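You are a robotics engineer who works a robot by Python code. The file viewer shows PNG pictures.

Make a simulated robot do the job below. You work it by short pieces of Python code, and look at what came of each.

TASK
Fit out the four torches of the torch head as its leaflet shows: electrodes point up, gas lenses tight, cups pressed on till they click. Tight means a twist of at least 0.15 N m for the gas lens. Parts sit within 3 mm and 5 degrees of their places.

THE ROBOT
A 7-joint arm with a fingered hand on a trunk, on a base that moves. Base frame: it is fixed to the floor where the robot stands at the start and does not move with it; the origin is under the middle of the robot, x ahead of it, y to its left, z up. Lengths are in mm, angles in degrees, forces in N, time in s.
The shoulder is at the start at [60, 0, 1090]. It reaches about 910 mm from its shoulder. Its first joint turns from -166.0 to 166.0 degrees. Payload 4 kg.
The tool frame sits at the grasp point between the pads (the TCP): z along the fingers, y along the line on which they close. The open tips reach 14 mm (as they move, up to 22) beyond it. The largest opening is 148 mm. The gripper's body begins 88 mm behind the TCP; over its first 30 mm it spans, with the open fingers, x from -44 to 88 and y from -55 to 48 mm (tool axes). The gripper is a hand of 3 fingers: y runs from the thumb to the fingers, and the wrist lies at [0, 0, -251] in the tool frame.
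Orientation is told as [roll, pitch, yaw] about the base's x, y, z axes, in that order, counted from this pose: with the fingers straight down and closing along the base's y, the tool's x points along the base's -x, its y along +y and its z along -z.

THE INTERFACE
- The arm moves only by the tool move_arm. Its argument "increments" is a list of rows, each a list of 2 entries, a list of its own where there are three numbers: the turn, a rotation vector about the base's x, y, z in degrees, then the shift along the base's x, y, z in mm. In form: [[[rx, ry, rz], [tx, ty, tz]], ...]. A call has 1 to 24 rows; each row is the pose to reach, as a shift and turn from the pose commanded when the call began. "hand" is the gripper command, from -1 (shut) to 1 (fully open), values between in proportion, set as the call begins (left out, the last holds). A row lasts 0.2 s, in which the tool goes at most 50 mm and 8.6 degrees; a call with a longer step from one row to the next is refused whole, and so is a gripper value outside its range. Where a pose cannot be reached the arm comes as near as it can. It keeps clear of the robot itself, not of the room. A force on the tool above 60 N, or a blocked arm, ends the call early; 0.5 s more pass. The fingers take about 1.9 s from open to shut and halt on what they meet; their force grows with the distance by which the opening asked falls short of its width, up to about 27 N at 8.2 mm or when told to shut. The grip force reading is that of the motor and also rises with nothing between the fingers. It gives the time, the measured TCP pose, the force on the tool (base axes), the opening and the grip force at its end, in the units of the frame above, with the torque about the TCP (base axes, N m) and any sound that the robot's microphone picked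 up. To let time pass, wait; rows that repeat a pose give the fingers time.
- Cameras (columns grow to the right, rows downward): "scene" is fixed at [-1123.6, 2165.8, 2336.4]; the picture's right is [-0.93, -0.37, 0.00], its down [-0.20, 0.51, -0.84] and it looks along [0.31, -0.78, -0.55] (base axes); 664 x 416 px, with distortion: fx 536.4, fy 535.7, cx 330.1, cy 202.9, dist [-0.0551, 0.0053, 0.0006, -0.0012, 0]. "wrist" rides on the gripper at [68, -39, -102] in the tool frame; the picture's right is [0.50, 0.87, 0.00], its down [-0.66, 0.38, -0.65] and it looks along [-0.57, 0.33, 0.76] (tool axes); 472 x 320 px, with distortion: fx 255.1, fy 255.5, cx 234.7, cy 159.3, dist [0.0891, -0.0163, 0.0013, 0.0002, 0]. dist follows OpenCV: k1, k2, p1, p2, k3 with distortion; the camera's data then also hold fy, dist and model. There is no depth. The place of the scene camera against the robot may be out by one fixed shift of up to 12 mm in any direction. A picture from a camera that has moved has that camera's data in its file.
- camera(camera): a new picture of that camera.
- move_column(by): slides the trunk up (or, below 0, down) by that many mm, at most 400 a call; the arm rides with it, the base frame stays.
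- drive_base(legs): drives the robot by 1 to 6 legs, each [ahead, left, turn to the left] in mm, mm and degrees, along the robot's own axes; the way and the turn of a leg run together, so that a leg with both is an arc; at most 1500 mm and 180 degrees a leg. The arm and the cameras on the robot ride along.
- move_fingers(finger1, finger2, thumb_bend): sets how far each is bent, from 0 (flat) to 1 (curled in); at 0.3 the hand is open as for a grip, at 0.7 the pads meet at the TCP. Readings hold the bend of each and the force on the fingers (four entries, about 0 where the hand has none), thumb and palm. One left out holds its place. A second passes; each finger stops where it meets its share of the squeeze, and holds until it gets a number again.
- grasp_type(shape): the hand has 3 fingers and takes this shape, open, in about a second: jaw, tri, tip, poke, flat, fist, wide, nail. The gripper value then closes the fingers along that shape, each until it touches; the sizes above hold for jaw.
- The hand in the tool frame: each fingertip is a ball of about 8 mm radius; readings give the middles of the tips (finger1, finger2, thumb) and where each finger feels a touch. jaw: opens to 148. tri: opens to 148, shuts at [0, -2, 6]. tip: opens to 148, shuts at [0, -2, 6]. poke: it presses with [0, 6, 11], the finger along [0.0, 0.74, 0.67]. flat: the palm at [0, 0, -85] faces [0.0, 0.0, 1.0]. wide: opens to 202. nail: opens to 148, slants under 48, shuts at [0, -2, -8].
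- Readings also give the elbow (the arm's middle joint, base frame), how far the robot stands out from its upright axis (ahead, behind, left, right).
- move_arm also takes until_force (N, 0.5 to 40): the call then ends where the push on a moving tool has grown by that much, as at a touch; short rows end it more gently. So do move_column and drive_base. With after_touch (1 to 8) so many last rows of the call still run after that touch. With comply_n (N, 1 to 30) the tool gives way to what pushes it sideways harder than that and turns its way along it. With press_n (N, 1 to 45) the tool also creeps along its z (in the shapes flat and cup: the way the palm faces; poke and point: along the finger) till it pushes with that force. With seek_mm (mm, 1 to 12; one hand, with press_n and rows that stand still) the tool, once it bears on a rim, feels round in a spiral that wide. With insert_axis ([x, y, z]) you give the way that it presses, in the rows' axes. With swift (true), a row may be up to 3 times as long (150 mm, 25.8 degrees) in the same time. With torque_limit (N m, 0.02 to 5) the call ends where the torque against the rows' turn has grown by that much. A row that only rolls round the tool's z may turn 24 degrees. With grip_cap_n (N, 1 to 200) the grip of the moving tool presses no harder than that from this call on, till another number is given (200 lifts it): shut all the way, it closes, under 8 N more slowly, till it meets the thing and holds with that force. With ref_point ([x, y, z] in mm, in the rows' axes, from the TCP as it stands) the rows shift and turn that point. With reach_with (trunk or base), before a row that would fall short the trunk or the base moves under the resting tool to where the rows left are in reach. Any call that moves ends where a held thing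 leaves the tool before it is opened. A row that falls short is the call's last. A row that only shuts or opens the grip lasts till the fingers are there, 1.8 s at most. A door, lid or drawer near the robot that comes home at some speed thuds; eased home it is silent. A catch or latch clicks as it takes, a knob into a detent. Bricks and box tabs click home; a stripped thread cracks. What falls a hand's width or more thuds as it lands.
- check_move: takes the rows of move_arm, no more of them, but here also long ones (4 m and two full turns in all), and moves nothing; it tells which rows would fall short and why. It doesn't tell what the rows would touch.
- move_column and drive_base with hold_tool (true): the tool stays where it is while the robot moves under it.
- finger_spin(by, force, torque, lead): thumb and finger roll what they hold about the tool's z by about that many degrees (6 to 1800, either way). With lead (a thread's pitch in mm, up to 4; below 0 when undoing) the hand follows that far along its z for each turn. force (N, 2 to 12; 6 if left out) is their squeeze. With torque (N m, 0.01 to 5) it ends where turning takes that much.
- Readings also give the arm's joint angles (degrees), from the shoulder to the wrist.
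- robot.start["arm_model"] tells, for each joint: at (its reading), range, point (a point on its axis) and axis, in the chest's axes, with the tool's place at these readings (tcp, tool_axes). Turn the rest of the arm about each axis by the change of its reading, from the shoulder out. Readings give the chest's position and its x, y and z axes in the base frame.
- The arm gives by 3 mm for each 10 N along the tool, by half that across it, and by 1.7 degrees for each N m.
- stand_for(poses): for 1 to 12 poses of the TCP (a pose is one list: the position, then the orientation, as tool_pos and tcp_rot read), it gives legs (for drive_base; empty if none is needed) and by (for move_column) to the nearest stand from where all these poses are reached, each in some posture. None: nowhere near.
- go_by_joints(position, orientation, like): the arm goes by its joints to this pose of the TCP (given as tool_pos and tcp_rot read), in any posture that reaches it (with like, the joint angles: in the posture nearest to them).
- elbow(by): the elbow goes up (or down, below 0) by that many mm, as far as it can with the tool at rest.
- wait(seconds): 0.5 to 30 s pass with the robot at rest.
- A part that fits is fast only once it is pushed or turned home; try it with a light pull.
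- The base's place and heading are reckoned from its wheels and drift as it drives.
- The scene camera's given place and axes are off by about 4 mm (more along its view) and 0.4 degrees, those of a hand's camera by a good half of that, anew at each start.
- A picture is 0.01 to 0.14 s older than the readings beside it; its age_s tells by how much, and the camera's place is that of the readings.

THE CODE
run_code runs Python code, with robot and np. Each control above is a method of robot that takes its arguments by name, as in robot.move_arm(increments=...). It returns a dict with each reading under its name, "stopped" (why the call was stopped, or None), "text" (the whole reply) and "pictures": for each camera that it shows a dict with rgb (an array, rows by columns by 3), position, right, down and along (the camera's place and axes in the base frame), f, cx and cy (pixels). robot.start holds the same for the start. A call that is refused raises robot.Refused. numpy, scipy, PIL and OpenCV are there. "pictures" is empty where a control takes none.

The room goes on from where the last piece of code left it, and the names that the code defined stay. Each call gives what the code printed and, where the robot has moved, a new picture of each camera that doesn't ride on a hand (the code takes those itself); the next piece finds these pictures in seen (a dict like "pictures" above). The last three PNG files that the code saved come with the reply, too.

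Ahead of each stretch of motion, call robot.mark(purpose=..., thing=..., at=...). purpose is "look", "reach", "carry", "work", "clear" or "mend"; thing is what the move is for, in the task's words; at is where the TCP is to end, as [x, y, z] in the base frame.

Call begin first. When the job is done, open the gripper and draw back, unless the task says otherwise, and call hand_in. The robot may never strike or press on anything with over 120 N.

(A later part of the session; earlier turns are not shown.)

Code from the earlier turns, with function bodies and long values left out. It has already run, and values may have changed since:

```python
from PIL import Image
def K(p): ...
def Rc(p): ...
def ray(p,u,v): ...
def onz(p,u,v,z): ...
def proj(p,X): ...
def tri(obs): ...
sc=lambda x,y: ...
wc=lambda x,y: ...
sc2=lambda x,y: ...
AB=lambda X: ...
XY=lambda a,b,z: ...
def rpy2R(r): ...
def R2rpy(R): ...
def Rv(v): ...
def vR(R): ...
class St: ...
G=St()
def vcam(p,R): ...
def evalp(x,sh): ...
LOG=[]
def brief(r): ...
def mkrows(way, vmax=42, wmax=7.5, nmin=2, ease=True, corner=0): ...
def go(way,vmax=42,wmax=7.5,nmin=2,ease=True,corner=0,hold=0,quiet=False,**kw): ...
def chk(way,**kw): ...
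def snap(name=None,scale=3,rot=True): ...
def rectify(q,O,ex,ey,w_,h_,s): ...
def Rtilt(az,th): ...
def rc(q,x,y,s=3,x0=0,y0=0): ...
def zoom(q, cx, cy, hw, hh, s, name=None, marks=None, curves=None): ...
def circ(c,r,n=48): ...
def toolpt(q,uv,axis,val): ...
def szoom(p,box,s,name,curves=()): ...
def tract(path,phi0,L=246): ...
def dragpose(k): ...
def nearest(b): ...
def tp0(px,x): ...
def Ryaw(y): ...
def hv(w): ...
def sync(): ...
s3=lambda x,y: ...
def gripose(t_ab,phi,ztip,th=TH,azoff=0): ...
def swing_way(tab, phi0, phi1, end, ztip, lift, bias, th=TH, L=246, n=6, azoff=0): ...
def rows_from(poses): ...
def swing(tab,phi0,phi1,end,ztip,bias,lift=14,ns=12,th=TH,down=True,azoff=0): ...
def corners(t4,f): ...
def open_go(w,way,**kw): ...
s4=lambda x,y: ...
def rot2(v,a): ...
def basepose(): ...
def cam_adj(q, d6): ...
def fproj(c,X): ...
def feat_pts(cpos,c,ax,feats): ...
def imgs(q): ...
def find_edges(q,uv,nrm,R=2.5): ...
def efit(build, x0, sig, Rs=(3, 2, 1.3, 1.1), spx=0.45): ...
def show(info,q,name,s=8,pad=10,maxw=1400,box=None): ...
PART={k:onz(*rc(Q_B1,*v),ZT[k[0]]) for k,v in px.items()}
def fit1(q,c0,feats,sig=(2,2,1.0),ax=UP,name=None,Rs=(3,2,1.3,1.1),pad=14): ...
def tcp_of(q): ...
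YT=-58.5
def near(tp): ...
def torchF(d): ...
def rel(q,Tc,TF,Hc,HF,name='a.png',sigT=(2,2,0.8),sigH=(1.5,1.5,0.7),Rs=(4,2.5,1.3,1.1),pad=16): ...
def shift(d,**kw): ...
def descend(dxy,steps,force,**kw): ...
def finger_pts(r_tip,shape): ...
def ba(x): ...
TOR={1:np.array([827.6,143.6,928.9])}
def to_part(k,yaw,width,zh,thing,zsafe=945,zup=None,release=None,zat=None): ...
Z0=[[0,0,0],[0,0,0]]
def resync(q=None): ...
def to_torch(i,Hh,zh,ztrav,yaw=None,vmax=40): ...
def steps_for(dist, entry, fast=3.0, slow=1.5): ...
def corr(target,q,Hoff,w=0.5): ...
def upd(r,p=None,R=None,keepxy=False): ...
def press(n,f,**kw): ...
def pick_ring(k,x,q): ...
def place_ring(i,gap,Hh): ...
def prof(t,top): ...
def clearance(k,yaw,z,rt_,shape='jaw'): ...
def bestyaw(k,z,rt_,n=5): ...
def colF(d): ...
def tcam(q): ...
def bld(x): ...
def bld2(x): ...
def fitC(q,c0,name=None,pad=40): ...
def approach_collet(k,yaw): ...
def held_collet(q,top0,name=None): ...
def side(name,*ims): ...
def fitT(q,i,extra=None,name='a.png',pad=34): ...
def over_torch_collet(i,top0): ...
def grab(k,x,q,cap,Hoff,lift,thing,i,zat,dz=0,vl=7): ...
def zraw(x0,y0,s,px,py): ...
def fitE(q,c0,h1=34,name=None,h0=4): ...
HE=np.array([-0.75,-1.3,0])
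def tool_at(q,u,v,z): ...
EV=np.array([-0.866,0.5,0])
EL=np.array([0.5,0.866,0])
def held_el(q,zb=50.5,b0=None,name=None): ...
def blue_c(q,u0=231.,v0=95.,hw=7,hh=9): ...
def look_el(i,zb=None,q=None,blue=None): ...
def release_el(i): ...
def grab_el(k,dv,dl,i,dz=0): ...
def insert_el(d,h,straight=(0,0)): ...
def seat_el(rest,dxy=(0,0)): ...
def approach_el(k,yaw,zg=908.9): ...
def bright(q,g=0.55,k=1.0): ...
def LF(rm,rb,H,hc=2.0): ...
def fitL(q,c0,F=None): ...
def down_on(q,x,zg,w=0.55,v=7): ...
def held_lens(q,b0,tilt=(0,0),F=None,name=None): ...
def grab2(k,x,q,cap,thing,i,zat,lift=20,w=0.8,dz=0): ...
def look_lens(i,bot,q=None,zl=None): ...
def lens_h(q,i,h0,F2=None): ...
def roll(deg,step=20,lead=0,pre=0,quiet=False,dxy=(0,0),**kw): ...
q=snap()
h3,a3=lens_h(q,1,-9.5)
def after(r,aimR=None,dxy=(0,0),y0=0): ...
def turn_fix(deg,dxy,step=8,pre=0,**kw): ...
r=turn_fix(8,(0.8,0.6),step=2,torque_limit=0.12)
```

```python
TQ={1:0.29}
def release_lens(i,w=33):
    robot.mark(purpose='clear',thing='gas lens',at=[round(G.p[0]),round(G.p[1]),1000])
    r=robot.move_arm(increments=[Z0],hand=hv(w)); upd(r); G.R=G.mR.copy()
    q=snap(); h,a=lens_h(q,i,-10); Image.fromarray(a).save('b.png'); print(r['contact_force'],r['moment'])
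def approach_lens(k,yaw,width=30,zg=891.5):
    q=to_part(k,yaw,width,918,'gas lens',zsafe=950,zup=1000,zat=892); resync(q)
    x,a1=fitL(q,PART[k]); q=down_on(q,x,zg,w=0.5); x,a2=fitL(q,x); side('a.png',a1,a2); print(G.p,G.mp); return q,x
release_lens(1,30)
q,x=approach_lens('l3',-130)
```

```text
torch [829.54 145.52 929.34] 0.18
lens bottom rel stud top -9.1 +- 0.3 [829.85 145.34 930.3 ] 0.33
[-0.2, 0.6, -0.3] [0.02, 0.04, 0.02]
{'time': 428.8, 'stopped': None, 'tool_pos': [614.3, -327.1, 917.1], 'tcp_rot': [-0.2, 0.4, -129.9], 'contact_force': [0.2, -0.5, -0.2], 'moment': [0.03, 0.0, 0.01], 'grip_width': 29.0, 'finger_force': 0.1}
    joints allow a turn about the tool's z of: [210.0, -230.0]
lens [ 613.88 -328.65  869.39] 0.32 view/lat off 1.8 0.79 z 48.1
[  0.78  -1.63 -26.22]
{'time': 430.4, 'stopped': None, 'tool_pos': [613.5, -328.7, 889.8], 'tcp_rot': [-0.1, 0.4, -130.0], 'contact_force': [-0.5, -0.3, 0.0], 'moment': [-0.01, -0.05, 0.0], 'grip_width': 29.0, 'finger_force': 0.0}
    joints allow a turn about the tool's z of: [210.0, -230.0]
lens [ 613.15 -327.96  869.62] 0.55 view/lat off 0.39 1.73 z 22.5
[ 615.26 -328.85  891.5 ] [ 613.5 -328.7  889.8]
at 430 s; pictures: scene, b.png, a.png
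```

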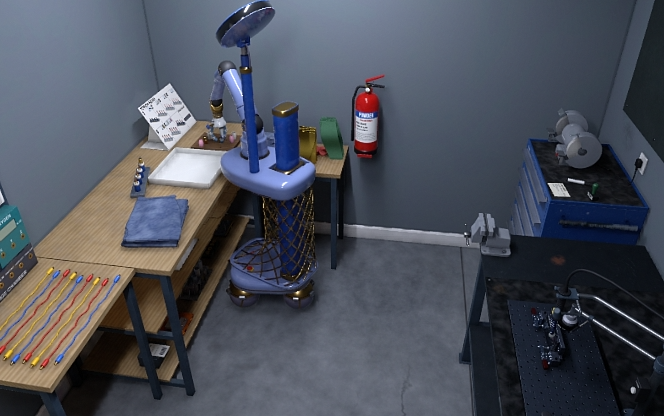

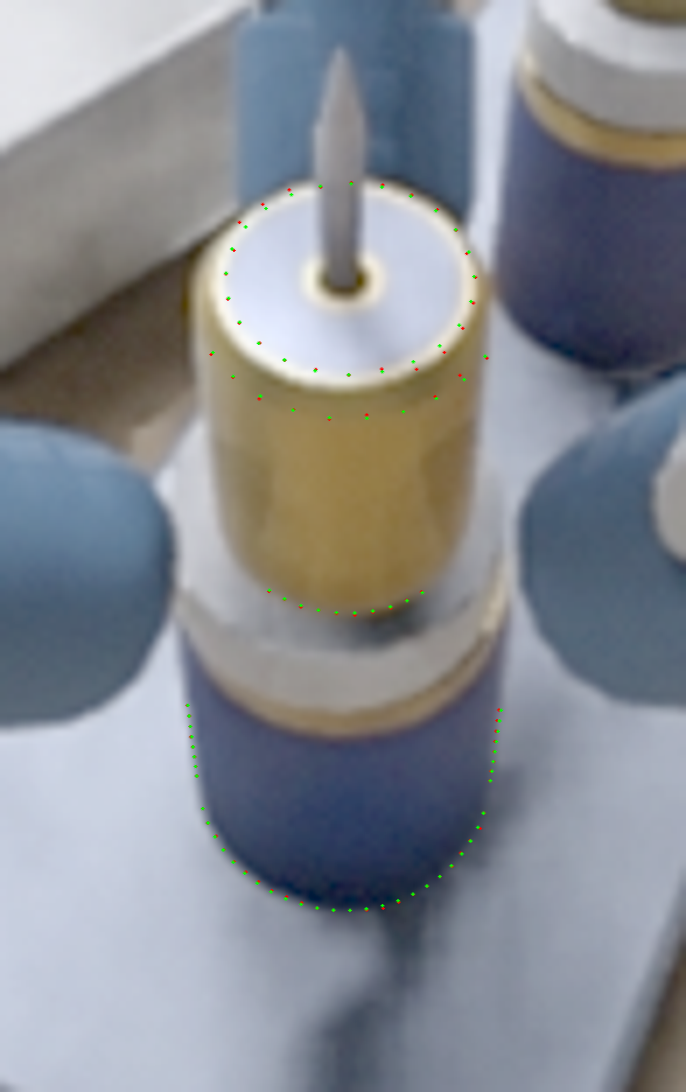

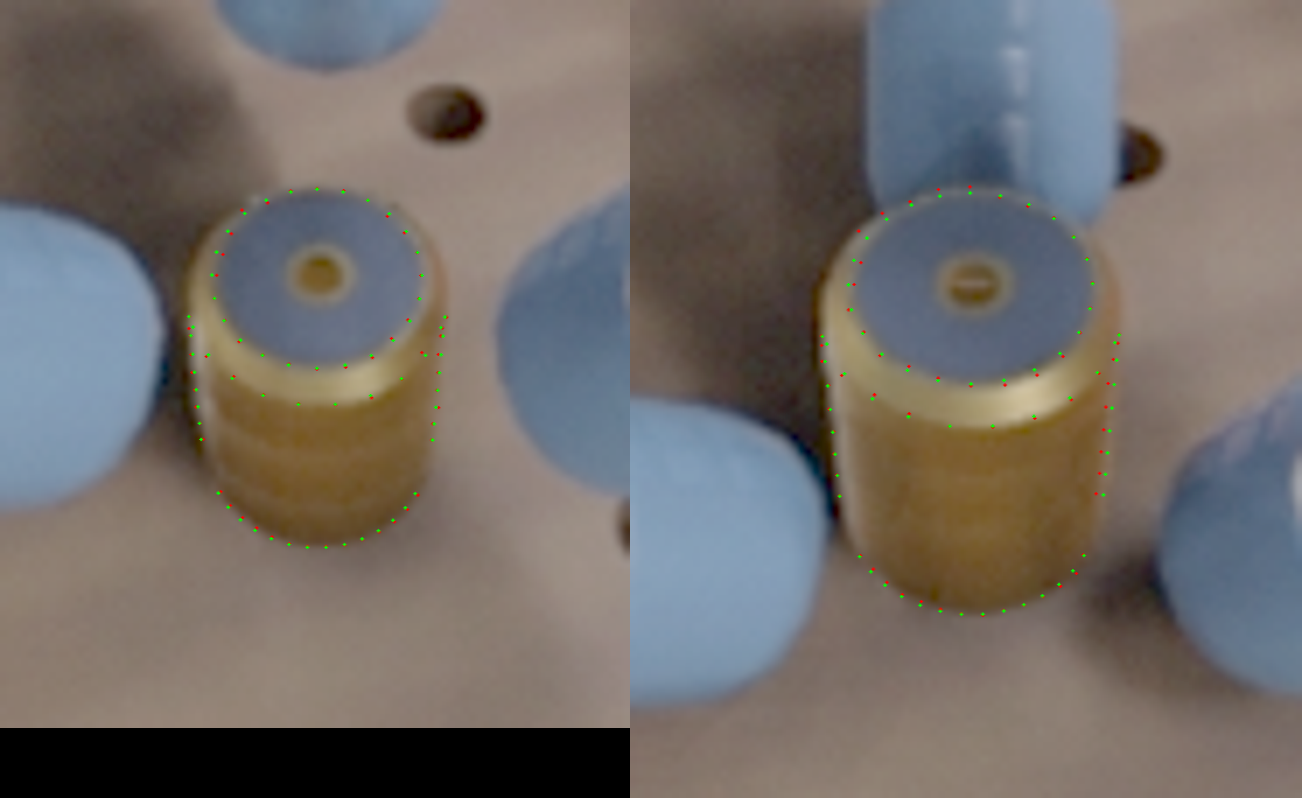

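```python
BIAS=1.0*EV-1.8*EL
TA={i:TOR[i]-Ryaw(YT)@BIAS for i in TOR}; print(TA)
def yaw_of(R): return np.degrees(np.arctan2(-R[0,1],R[1,1]))
def carry(i,bot,zh,ztrav,yaw,dy0=14):
    R=Ryaw(yaw); c=TA[i][:2]-(R@np.r_[(bot-BIAS)[:2],0])[:2]; y0=yaw_of(G.R); s=np.sign(yaw-y0)
    way=[(np.r_[G.p[:2],ztrav-8],Ryaw(y0+s*min(dy0,abs(yaw-y0)/4))),(np.r_[c,ztrav],R),(np.r_[c,zh],R)]
    r=go(way,vmax=42,wmax=7.7,corner=0.4); print(r['finger forces']); q=snap(); return q
def look_lens(i,bot,q=None):
    q=q or snap(); b,t,a1=held_lens(q,bot); TOR0=TOR[i].copy(); TOR[i]=TA[i]+G.R@BIAS; Tn=fitT(q,i,extra=[],name=None,pad=50); Tc=TOR[i]; TOR[i]=TOR0; side('a.png',a1,G.im)
    tc,Rq=tcp_of(q); gap=Tn-tc-Rq@b; cg=Tc-G.p-G.R@b; gt=Rq.T@gap
    print('gap',gap,'v/l',round(gt@EV,2),round(gt@EL,2),'cmd gap',cg,'z cam/tool/cmd',round(tc[2],1),G.mp[2],G.p[2]); return q,b,gap,cg,Tn
q,zb=grab2('l3',x,q,7.5,'gas lens',2,946); print(zb)
bot,top,a1=held_lens(q,np.r_[HE[:2],zb],name='b.png')
if G.last['grip_width']>12:
    q=carry(2,bot,968+bot[2]+6.5,1007,25)
    q,b_,gap,cg,Tn=look_lens(2,bot,q)
```

```text
{1: array([827.44, 145.51, 929.15]), 2: array([789.69, 206.38, 929.18]), 3: array([751.68, 267.49, 929.23]), 4: array([713.09, 329.43, 929.11])}
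{'time': 431.5, 'stopped': None, 'tool_pos': [614.0, -329.9, 890.4], 'tcp_rot': [-0.2, 0.4, -130.0], 'contact_force': [-0.5, -0.1, 0.6], 'moment': [-0.03, 0.04, -0.03], 'grip_width': 16.0, 'finger_force': 5.7}
    mean force: [-0.01, 0.23, 0.49]
    touch: [[8.3, 5.6, 6.3], [-8.6, 5.0, 6.1], [-1.2, -10.5, 5.5]]
    joints allow a turn about the tool's z of: [210.0, -230.0]
[5.3, 5.5, 0.0, 0.0, 4.5, 0.0] [[14.4, 7.7, 6.5], [-14.6, 7.7, 5.9], [-0.3, -16.1, 5.7]]
[1.5, 0.3, -0.4] 16.0 [5.1, 5.3, 0.1, 0.0, 4.6, 0.0] None
22.378981047130424
held bot [-1.29 -1.07 22.71] v/l 0.58 -1.57 tilt v/l -0.6 0.0 0.5
{'time': 437.8, 'stopped': None, 'tool_pos': [790.2, 206.5, 997.8], 'tcp_rot': [-0.2, 0.2, 25.2], 'contact_force': [0.5, -0.5, -1.6], 'moment': [0.01, -0.03, -0.03], 'grip_width': 17.0, 'finger_force': 7.8}
    touch: [[8.4, 6.6, 5.5], [-8.8, 4.1, 6.6], [-0.6, -10.2, 5.6]]
    joints allow a turn about the tool's z of: [270.0, -100.0]
[5.8, 7.4, 0.1, 0.1, 6.7, 0.1]
held bot [-1.89 -0.82 23.03] v/l 1.22 -1.65 tilt v/l 0.4 0.8 0.35
torch [792.   203.88 929.16] 0.18
gap [  0.9   -2.07 -46.49] v/l -1.05 -1.86 cmd gap [ -0.44  -0.48 -44.99] z cam/tool/cmd 998.7 997.8 997.2054618812813
at 438 s; pictures: scene, b.png, a.png
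```

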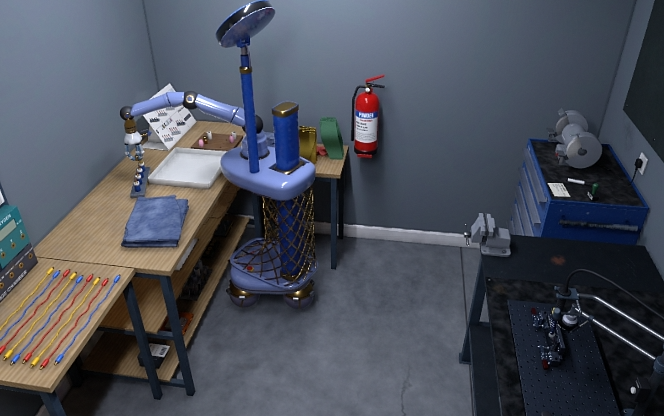

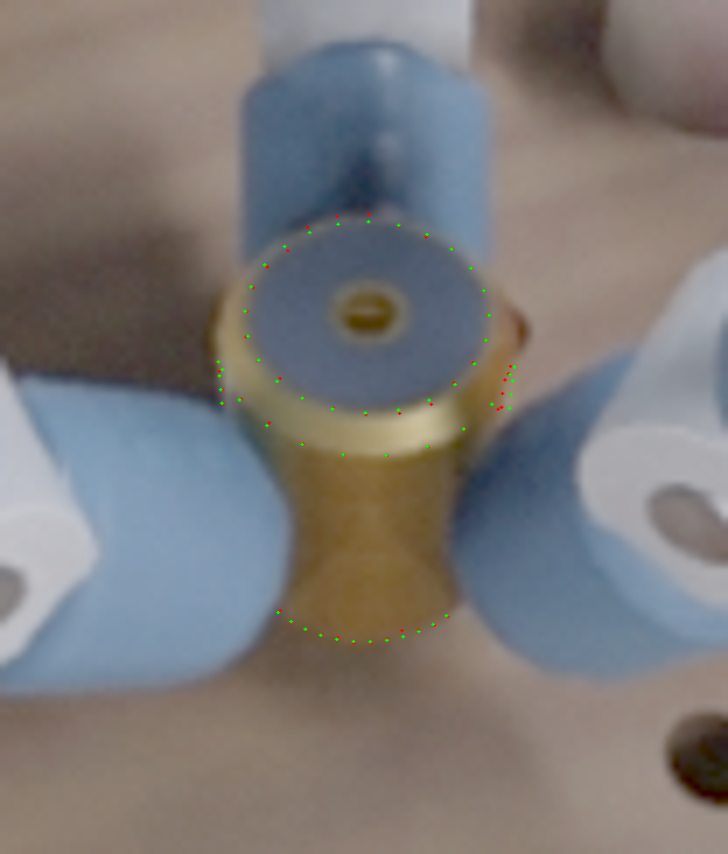

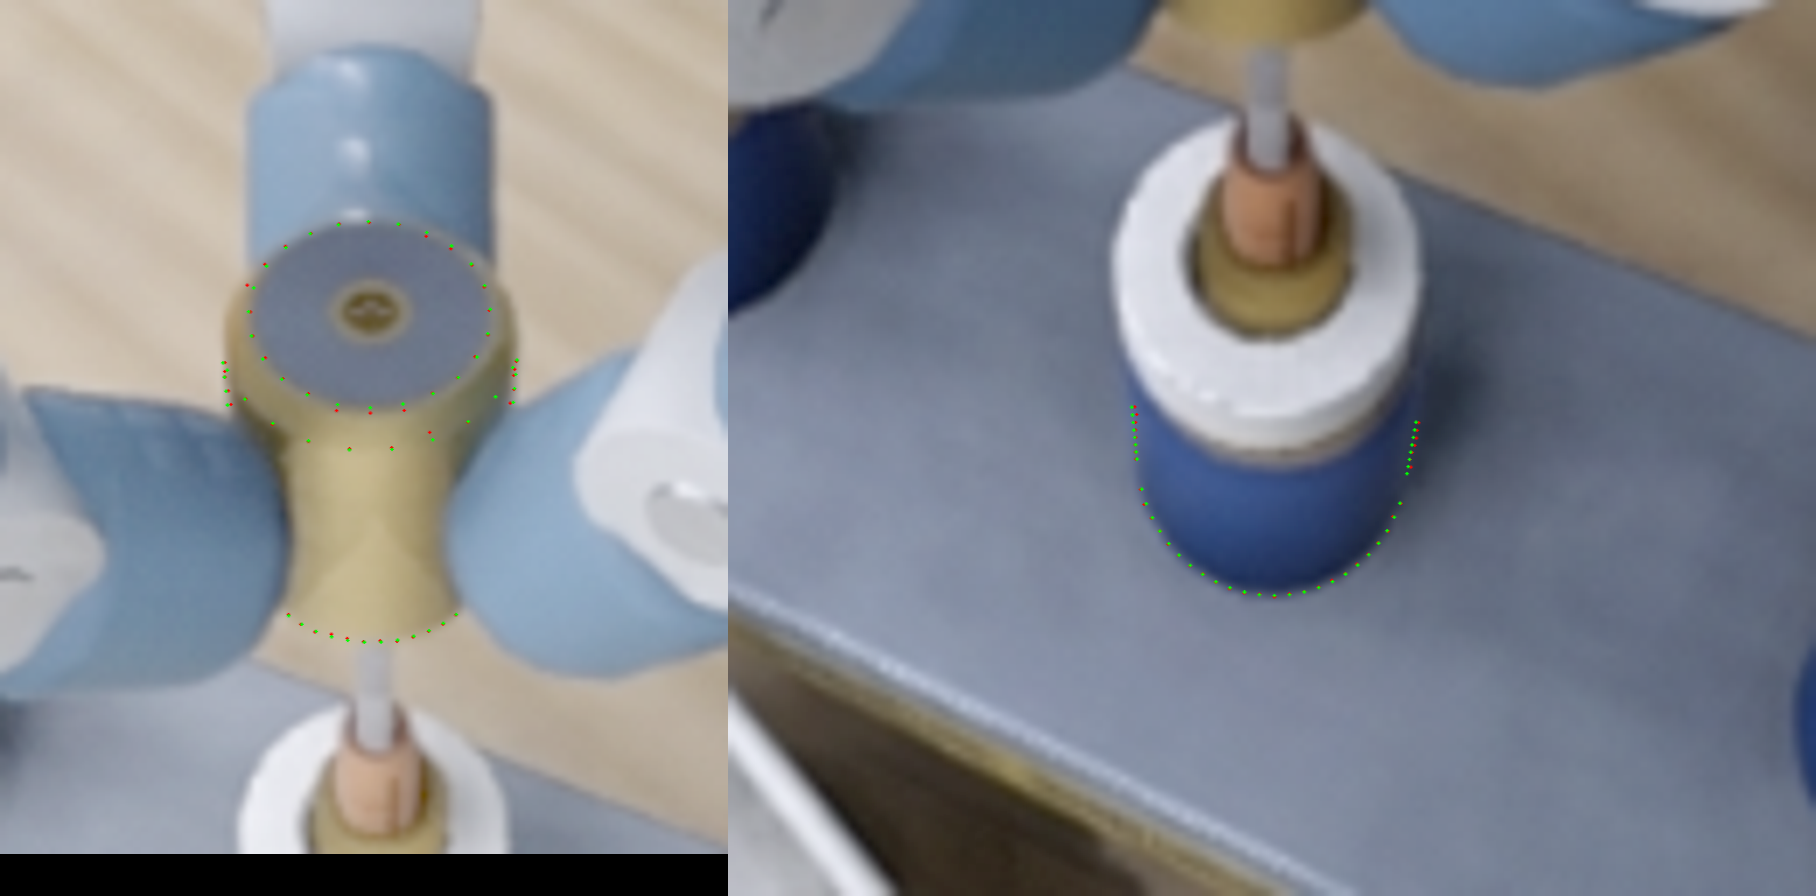

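```python
def lower_lens(i,b_,gap,cg):
    d=0.6*gap+0.4*cg; h=-gap[2]-24   # down to 24 mm above the stud
    n=int(np.ceil((h-3.5)/4.5)); r=descend(d[:2],[2]+[(h-3.5)/n]*n+[1.5],2.5)
    q,b_,gap,cg,Tn=look_lens(i,b_)
    if r['stopped'] or np.linalg.norm(gap[:2])>2.2: return r,b_,gap,cg
    h=-gap[2]; r=descend(0.8*gap[:2],[1.2,1.6,1.8,1.8,1.8,2,2.2,2.5,2.5,2.2]+[(h-20)/3]*3,3.0)
    q,b_,gap,cg,Tn=look_lens(i,b_)
    if r['stopped'] or np.linalg.norm(gap[:2])>1.5: return r,b_,gap,cg
    r=descend(0.7*gap[:2],[1.0,1.3,1.3]+[1.1]*8,3.0)
    q,b_,gap,cg,Tn=look_lens(i,b_); return r,b_,gap,cg
r,b_,gap,cg=lower_lens(2,b_,gap,cg)
```

```text
{'time': 439.7, 'stopped': None, 'tool_pos': [790.9, 204.3, 974.2], 'tcp_rot': [-0.1, 0.2, 25.0], 'contact_force': [-0.9, 0.3, -1.0], 'moment': [-0.02, 0.07, -0.01], 'grip_width': 16.6, 'finger_force': 4.8}
    touch: [[8.8, 5.8, 5.3], [-8.4, 5.4, 6.3], [-2.6, -10.3, 6.1]]
    joints allow a turn about the tool's z of: [270.0, -100.0]
held bot [-1.26 -0.65 22.92] v/l 0.76 -1.19 tilt v/l 0.8 -0.3 0.41
torch [791.67 204.13 929.5 ] 0.15
gap [  0.04  -0.06 -22.98] v/l 0.09 -0.05 cmd gap [ -0.16   1.07 -22.62] z cam/tool/cmd 975.4 974.2 974.7201282931887
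{'time': 442.6, 'stopped': None, 'tool_pos': [790.3, 203.5, 951.7], 'tcp_rot': [-0.1, 0.2, 25.0], 'contact_force': [-0.6, 0.1, -0.3], 'moment': [-0.01, -0.02, 0.0], 'grip_width': 16.3, 'finger_force': 5.2}
    touch: [[8.7, 5.1, 5.9], [-8.7, 5.3, 6.4], [-1.6, -10.1, 6.0]]
    joints allow a turn about the tool's z of: [270.0, -100.0]
held bot [-1.24 -0.72 22.91] v/l 0.71 -1.25 tilt v/l -0.1 0.6 0.32
torch [790.86 203.76 929.38] 0.18
gap [-0.03  0.84  0.2 ] v/l 0.66 0.51 cmd gap [-0.2   1.19 -0.05] z cam/tool/cmd 952.1 951.7 952.1372538016699
{'time': 444.4, 'stopped': "stopped in row 7: the force on the tool changed by as much as was asked; the commanded pose now lies on the row's line, as far along as the tool got", 'tool_pos': [790.2, 204.7, 946.0], 'tcp_rot': [-0.1, 0.1, 25.0], 'contact_force': [2.7, 1.8, -1.1], 'moment': [0.01, -0.01, 0.0], 'grip_width': 16.3, 'finger_force': 6.5}
    touch: [[7.1, 6.4, 5.6], [-9.9, 5.1, 6.1], [-1.9, -10.5, 5.5]]
    joints allow a turn about the tool's z of: [270.0, -100.0]
    stopped in row 7: the force on the tool changed by as much as was asked; the commanded pose now lies on the row's line, as far along as the tool got
held bot [-2.04 -0.45 23.19] v/l 1.54 -1.41 tilt v/l 0.2 0.3 0.32
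torch [791.62 203.74 929.71] 0.22
gap [-0.11 -0.64  5.82] v/l -0.61 -0.28 cmd gap [-0.79  0.01  6.37] z cam/tool/cmd 947.1 946.0 946.0
at 444 s; pictures: scene, a.png
```

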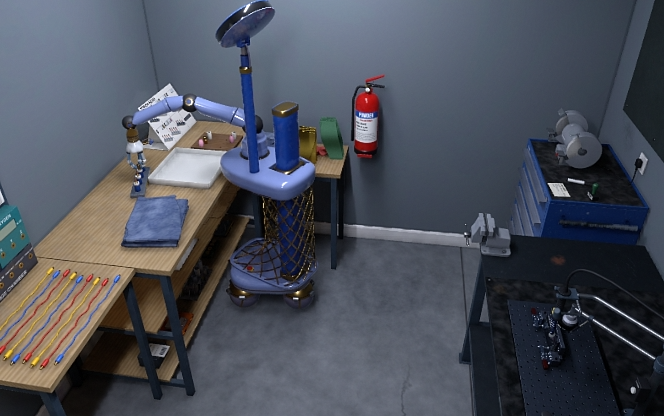

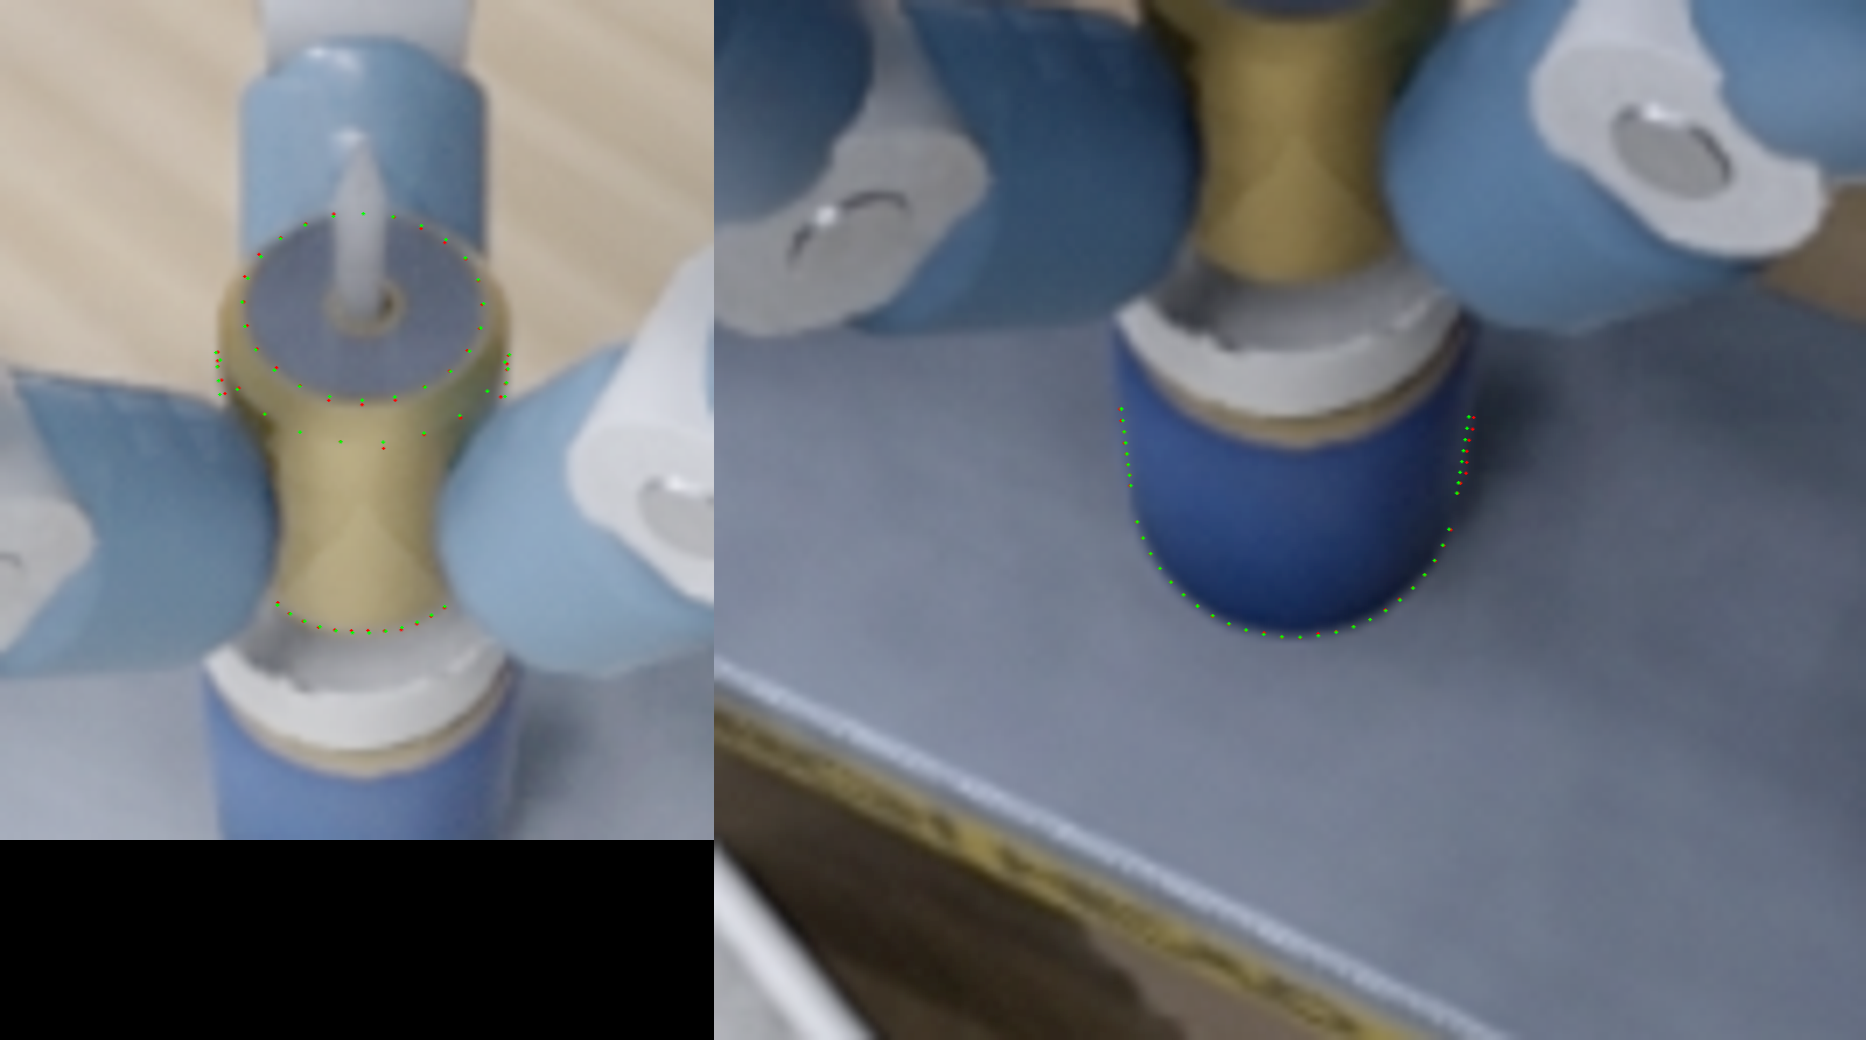

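```python
import re
def room():
    m=re.search(r"tool's z of: \[([-\d.]+), ([-\d.]+)\]",G.last['text']); return float(m.group(1)),float(m.group(2))
def roll(deg,step=23,pre=0,shift=(0,0,0),level=True,**kw):
    n=int(np.ceil(abs(deg)/step-1e-9)); sh=[round(float(v),2) for v in shift]
    yaw=yaw_of(G.R); e=vR(Ryaw(yaw)@G.R.T) if (level and pre) else np.zeros(3); E=Rv(e)
    rows=[[np.round(e,3).tolist(),sh]]*pre
    for k in range(n):
        a=-deg*(k+1)/n
        rows.append([[0,0,round(a,2)] if not e.any() else np.round(vR(Rv(np.array([0,0,a]))@E),4).tolist(),sh])
    r=robot.move_arm(increments=rows,**kw); after(r,Rv(np.array([0,0,-deg]))@E@G.R,sh); return r
robot.mark(purpose='work',thing='gas lens',at=[790,205,944])
tot=0
y0=yaw_of(G.R); deg=room()[0]-15
r=roll(deg,21,level=False,press_n=2.5,torque_limit=0.12,grip_cap_n=9); tot+=deg
q=snap(); TORb=dict(TOR); h,a=lens_h(q,2,-6); Image.fromarray(a).save('a.png'); print(room(),tot)
```

```text
t 447.5 pos [791.5, 204.6, 944.5] [-0.1, 0.0, 129.5] F [2.3, 2.2, -0.2] M [0.05, -0.04, 0.0] w 15.6 [6.9, 9.6, 0.0, 0.1, 8.5, 0.0] j7 161.1 None []
torch [791.54 207.11 929.54] 0.28
lens bottom rel stud top -6.12 +- 0.32 [791.9  207.03 930.51] 0.53
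(20.0, -360.0) 255.0
at 447 s; pictures: scene, a.png
```

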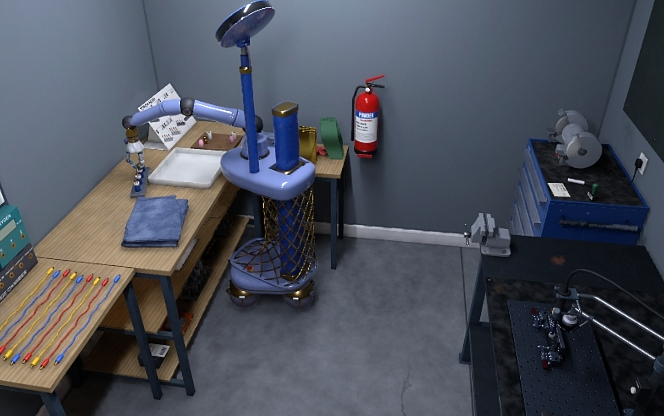

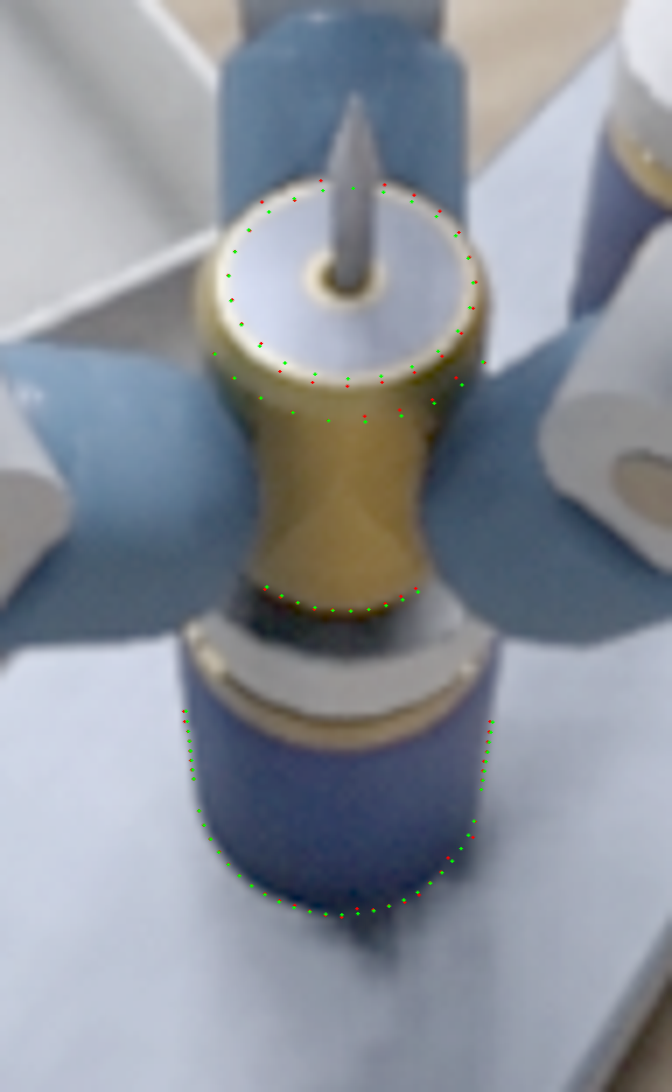

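```python
def strokes(i,n,tot,shift=(0,0,0),deg=345):
    for s in range(n):
        d=min(deg,-room()[1]-10)
        r=roll(-d,23.2,pre=1,shift=shift,hand=hv(25)); shift=(0,0,0)
        if r['stopped']: return r,tot
        d=min(deg,room()[0]-14); y0=r['tcp_rot'][2]
        r=roll(d,23.2,pre=1,shift=(0,0,-0.6),hand=-1,grip_cap_n=10,torque_limit=0.1)
        tot+=d if not r['stopped'] else (y0-r['tcp_rot'][2])%360
        q=snap(); h,a=lens_h(q,i,-8); Image.fromarray(a).save('a.png'); print('total',tot,room())
        if r['stopped'] or r['moment'][2]>0.08: break
        F=np.array(r['contact_force']); shift=(*np.clip(0.15*F[:2],-0.7,0.7),0)
    return r,tot
r,tot=strokes(2,3,tot,shift=(0.5,0.5,0))
```

```text
t 452.1 pos [790.6, 204.7, 944.4] [-0.1, 0.4, 114.9] F [0.2, 0.8, 0.6] M [-0.01, 0.02, -0.03] w 23.1 [0.0, 0.0, 0.0, 0.0, 0.0, 0.1] j7 -160.7 None []
t 456.0 pos [790.9, 202.6, 942.6] [0.0, 0.2, 129.4] F [0.1, 2.6, 0.2] M [0.06, 0.0, -0.01] w 14.8 [6.7, 9.1, 0.1, 0.0, 12.5, 0.0] j7 160.7 None []
torch [791.62 207.32 929.35] 0.19
lens bottom rel stud top -7.48 +- 0.31 [791.83 207.25 929.98] 0.49
total 600.0 (20.0, -360.0)
t 460.3 pos [790.8, 205.0, 942.5] [0.0, 0.3, 115.1] F [-0.3, -1.3, -0.2] M [0.01, -0.01, 0.02] w 26.3 [0.1, 0.0, 0.0, 0.1, 0.0, 0.0] j7 -161.7 None []
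t 464.4 pos [791.4, 204.6, 942.5] [0.1, 0.0, 129.5] F [0.4, 0.1, 0.2] M [0.04, -0.02, 0.0] w 16.7 [8.3, 8.7, 0.0, 0.1, 9.1, 0.0] j7 160.1 None []
torch [791.69 207.95 929.24] 0.22
lens bottom rel stud top -8.48 +- 0.31 [791.87 207.89 929.74] 0.47
total 945.0 (20.0, -360.0)
t 468.7 pos [791.7, 205.0, 942.5] [0.1, 0.5, 115.2] F [-0.2, 0.9, -0.1] M [-0.02, -0.01, -0.01] w 23.8 [0.1, 0.1, 0.0, 0.0, 0.1, 0.0] j7 -162.1 None []
t 472.5 pos [789.9, 205.5, 939.8] [-0.2, 0.3, 129.7] F [2.5, 0.7, -1.4] M [0.02, -0.01, 0.01] w 15.1 [8.0, 9.3, 0.0, 0.0, 11.1, 0.0] j7 160.1 None []
torch [791.24 206.87 928.92] 0.23
lens bottom rel stud top -9.27 +- 0.3 [791.5  206.84 929.57] 0.49
total 1290.0 (20.0, -360.0)
at 473 s; pictures: scene, a.png
```

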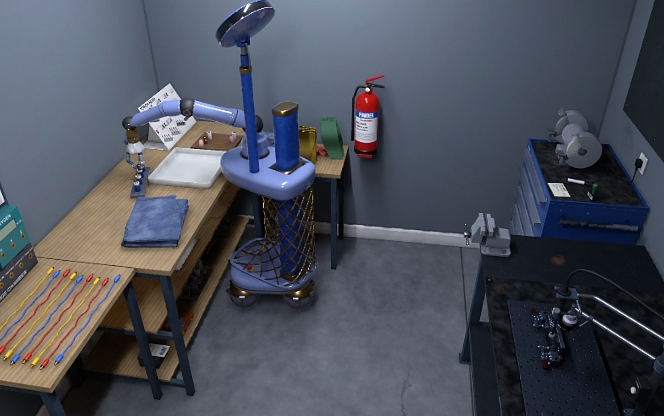

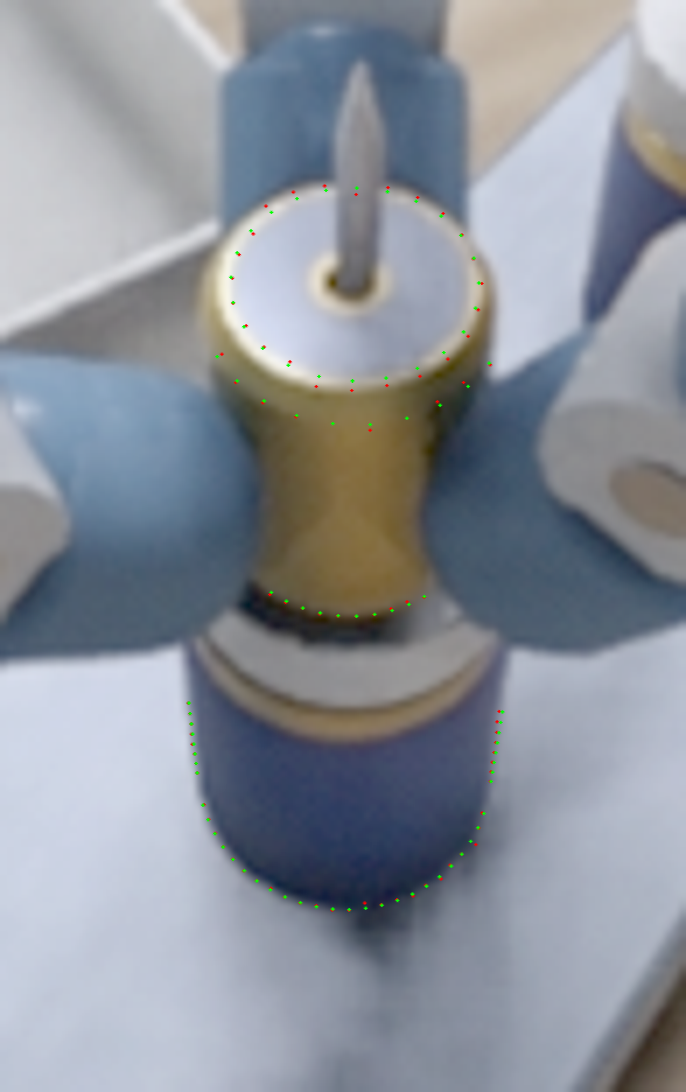

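```python
r,tot=strokes(2,1,tot,shift=(0.4,0.1,0))
```

```text
t 477.0 pos [792.6, 205.2, 941.3] [0.1, 0.3, 114.8] F [0.3, -0.1, 0.8] M [-0.01, 0.04, 0.02] w 24.9 [0.1, 0.1, 0.0, 0.1, 0.0, 0.0] j7 -161.2 None []
t 480.8 pos [794.3, 206.8, 941.4] [-0.2, 0.6, -148.0] F [10.0, 2.7, 0.2] M [0.02, -0.07, 0.02] w 16.3 [5.7, 12.4, 0.1, 0.1, 11.6, 0.0] j7 84.3 stopped in row 14: the torque grew by the amount asked; the commanded pose is now the measured one []
torch [790.52 205.54 929.11] 0.2
lens bottom rel stud top -9.81 +- 0.3 [790.3  205.36 928.51] 0.42
total 1552.8 (100.0, -280.0)
at 481 s; pictures: scene, a.png
```

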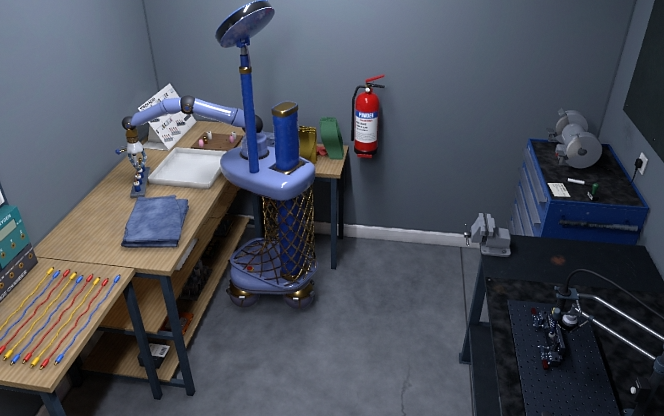

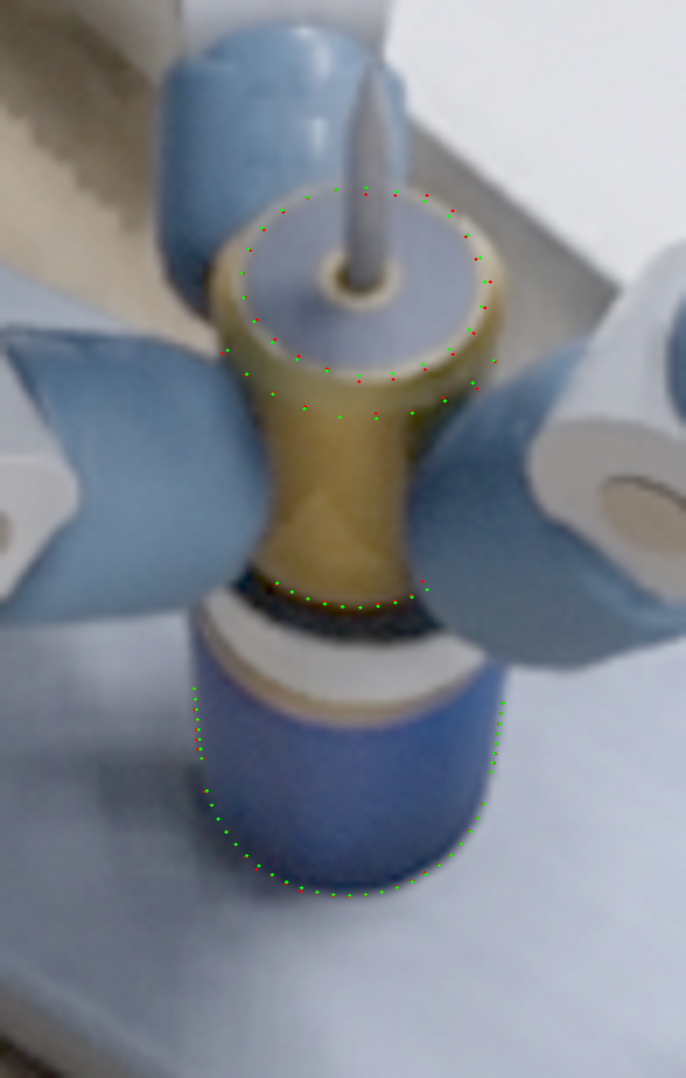

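```python
print(G.last['fingertips'])
G.p=G.mp.copy()
sh=np.r_[np.array([791.6,205.2])-0.5*(G.mp[:2]+tcp_of(q)[0][:2]),0]; print(sh)
e=vR(Ryaw(yaw_of(G.R))@G.R.T)
r=robot.move_arm(increments=[[np.round(e,3).tolist(),sh.round(2).tolist()]]*2,hand=hv(22)); after(r,Ryaw(yaw_of(G.R)),sh)
r=roll(60,3,pre=1,level=False,hand=-1,grip_cap_n=200,torque_limit=0.2); print(r['text'])
```

```text
[[9.3, 8.0, 3.5], [-12.8, 10.8, 6.2], [0.4, -15.4, 5.5]]
[-1.02 -0.36  0.  ]
t 481.7 pos [791.1, 205.8, 941.3] [0.1, -0.3, -147.6] F [1.5, 2.3, 1.6] M [0.0, -0.04, 0.02] w 19.5 [2.1, 0.0, 0.1, 0.1, 0.1, 0.0] j7 84.3 None []
t 485.1 pos [790.7, 207.9, 938.5] [-0.1, -0.1, -179.0] F [1.8, 1.7, 0.2] M [0.0, 0.06, 0.23] w 17.2 [27.9, 27.3, 0.1, 0.0, 23.1, 0.1] j7 113.2 stopped in row 13: the torque grew by the amount asked; the commanded pose is now the measured one []
time: 485.1
tool_pos: [790.7, 207.9, 938.5]
tcp_rot: [-0.1, -0.1, -179.0]
contact_force: [1.8, 1.7, 0.2]
moment: [0.0, 0.06, 0.23]
grip_width: 17.2
finger_force: 26.8
shape: tip
bend: [0.67, 0.67, 0.66]
finger forces: [27.9, 27.3, 0.1, 0.0, 23.1, 0.1]
fingertips: [[15.8, 3.6, 3.5], [-9.1, 11.6, 5.1], [-0.4, -13.4, 4.6]]
touch: [[10.5, 5.2, 4.0], [-6.1, 7.0, 4.8], [-0.6, -8.0, 4.6]]
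joint angles: [-39.8, 62.6, -6.0, 49.7, 6.0, 68.1, 113.2]
elbow: [507.6, 74.9, 1277.1]
joints allow a turn about the tool's z of: [70.0, -310.0]
trunk travel left (down, up): [-590.0, 0.0]
robot x, y, heading: [167.4, -66.5, -10.7]
stands out: [645.0, 308.0, 457.0, 325.0]
chest position: [171.3, -66.4, 1153.6]
chest axes: [[0.983, -0.1834, -0.0004], [0.1834, 0.983, -0.0005], [0.0005, 0.0004, 1.0]]
stopped in row 13: the torque grew by the amount asked; the commanded pose is now the measured one
at 485 s; pictures: scene
```

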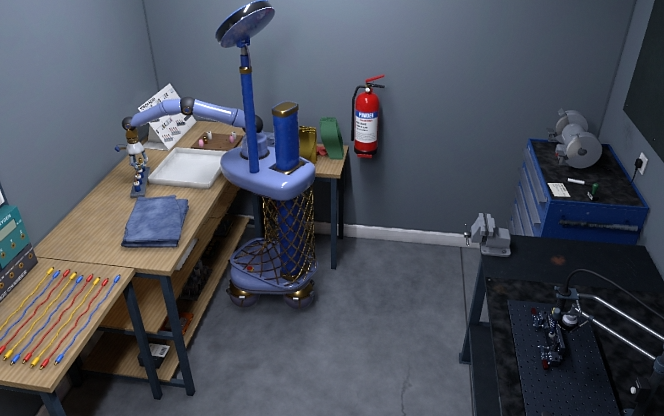

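```python
TQ[2]=0.23
release_lens(2,29)
for k in ('l1','l2'):
    for z in (890,893): bestyaw(k,z,(22.5,16),4)
```

```text
torch [789.13 207.79 929.5 ] 0.15
lens bottom rel stud top -9.34 +- 0.32 [789.53 208.03 930.76] 0.44
[-0.4, 0.8, -0.4] [-0.01, 0.04, -0.02]
l1 [(8.7, -75, 'l2'), (8.0, -78, 'w1'), (7.6, -72, 'l2'), (6.7, -81, 'w1')]
l1 [(8.7, -75, 'l2'), (8.1, -78, 'w1'), (7.6, -72, 'l2'), (6.8, -81, 'w1')]
l2 [(8.5, -135, 'p1'), (7.6, -132, 'l1'), (7.0, -138, 'p1'), (6.4, -129, 'l1')]
l2 [(8.5, -135, 'p1'), (7.6, -132, 'l1'), (7.1, -138, 'p1'), (6.4, -129, 'l1')]
at 486 s; pictures: scene, b.png
```

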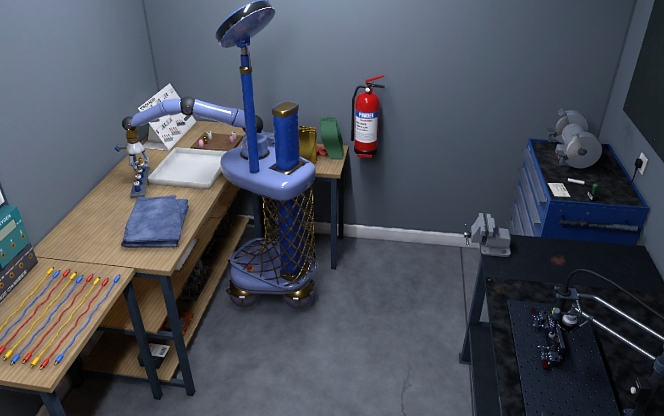

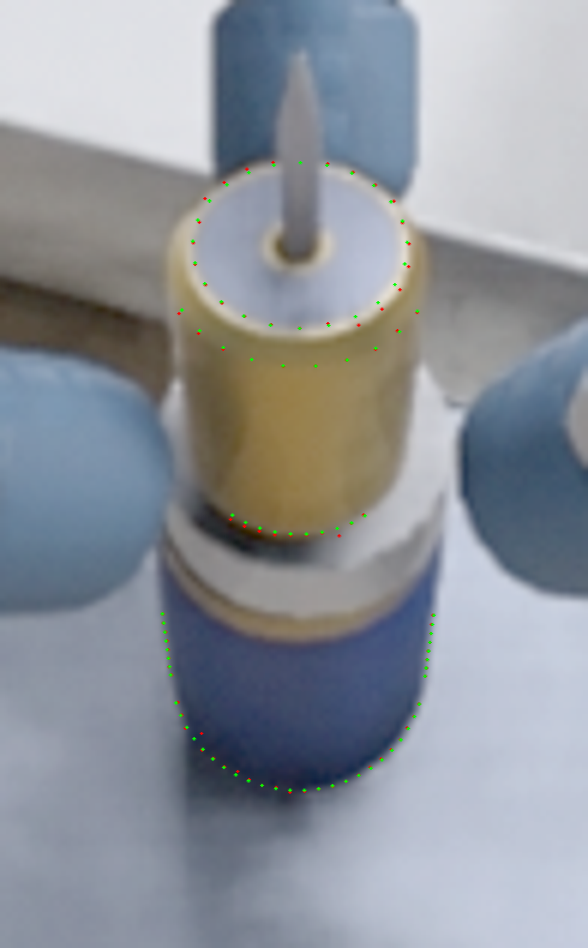

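```python
q,x=approach_lens('l1',-75,29)
```

```text
{'time': 490.5, 'stopped': None, 'tool_pos': [710.6, -307.5, 917.7], 'tcp_rot': [-0.1, -0.1, -74.7], 'contact_force': [-0.6, 0.4, 0.2], 'moment': [0.0, 0.0, -0.02], 'grip_width': 28.1, 'finger_force': 0.0}
    joints allow a turn about the tool's z of: [250.0, -170.0]
lens [ 710.36 -308.88  869.44] 0.34 view/lat off 1.74 1.52 z 48.7
[  1.84   0.07 -26.47]
{'time': 492.2, 'stopped': None, 'tool_pos': [711.2, -307.4, 889.8], 'tcp_rot': [-0.1, -0.1, -74.7], 'contact_force': [0.1, -0.2, 0.5], 'moment': [-0.03, -0.02, 0.01], 'grip_width': 28.1, 'finger_force': 0.1}
    joints allow a turn about the tool's z of: [250.0, -170.0]
lens [ 709.84 -308.19  868.99] 0.31 view/lat off 1.46 0.98 z 21.1
[ 711.88 -308.1   891.5 ] [ 711.2 -307.4  889.8]
at 492 s; pictures: scene, a.png
```

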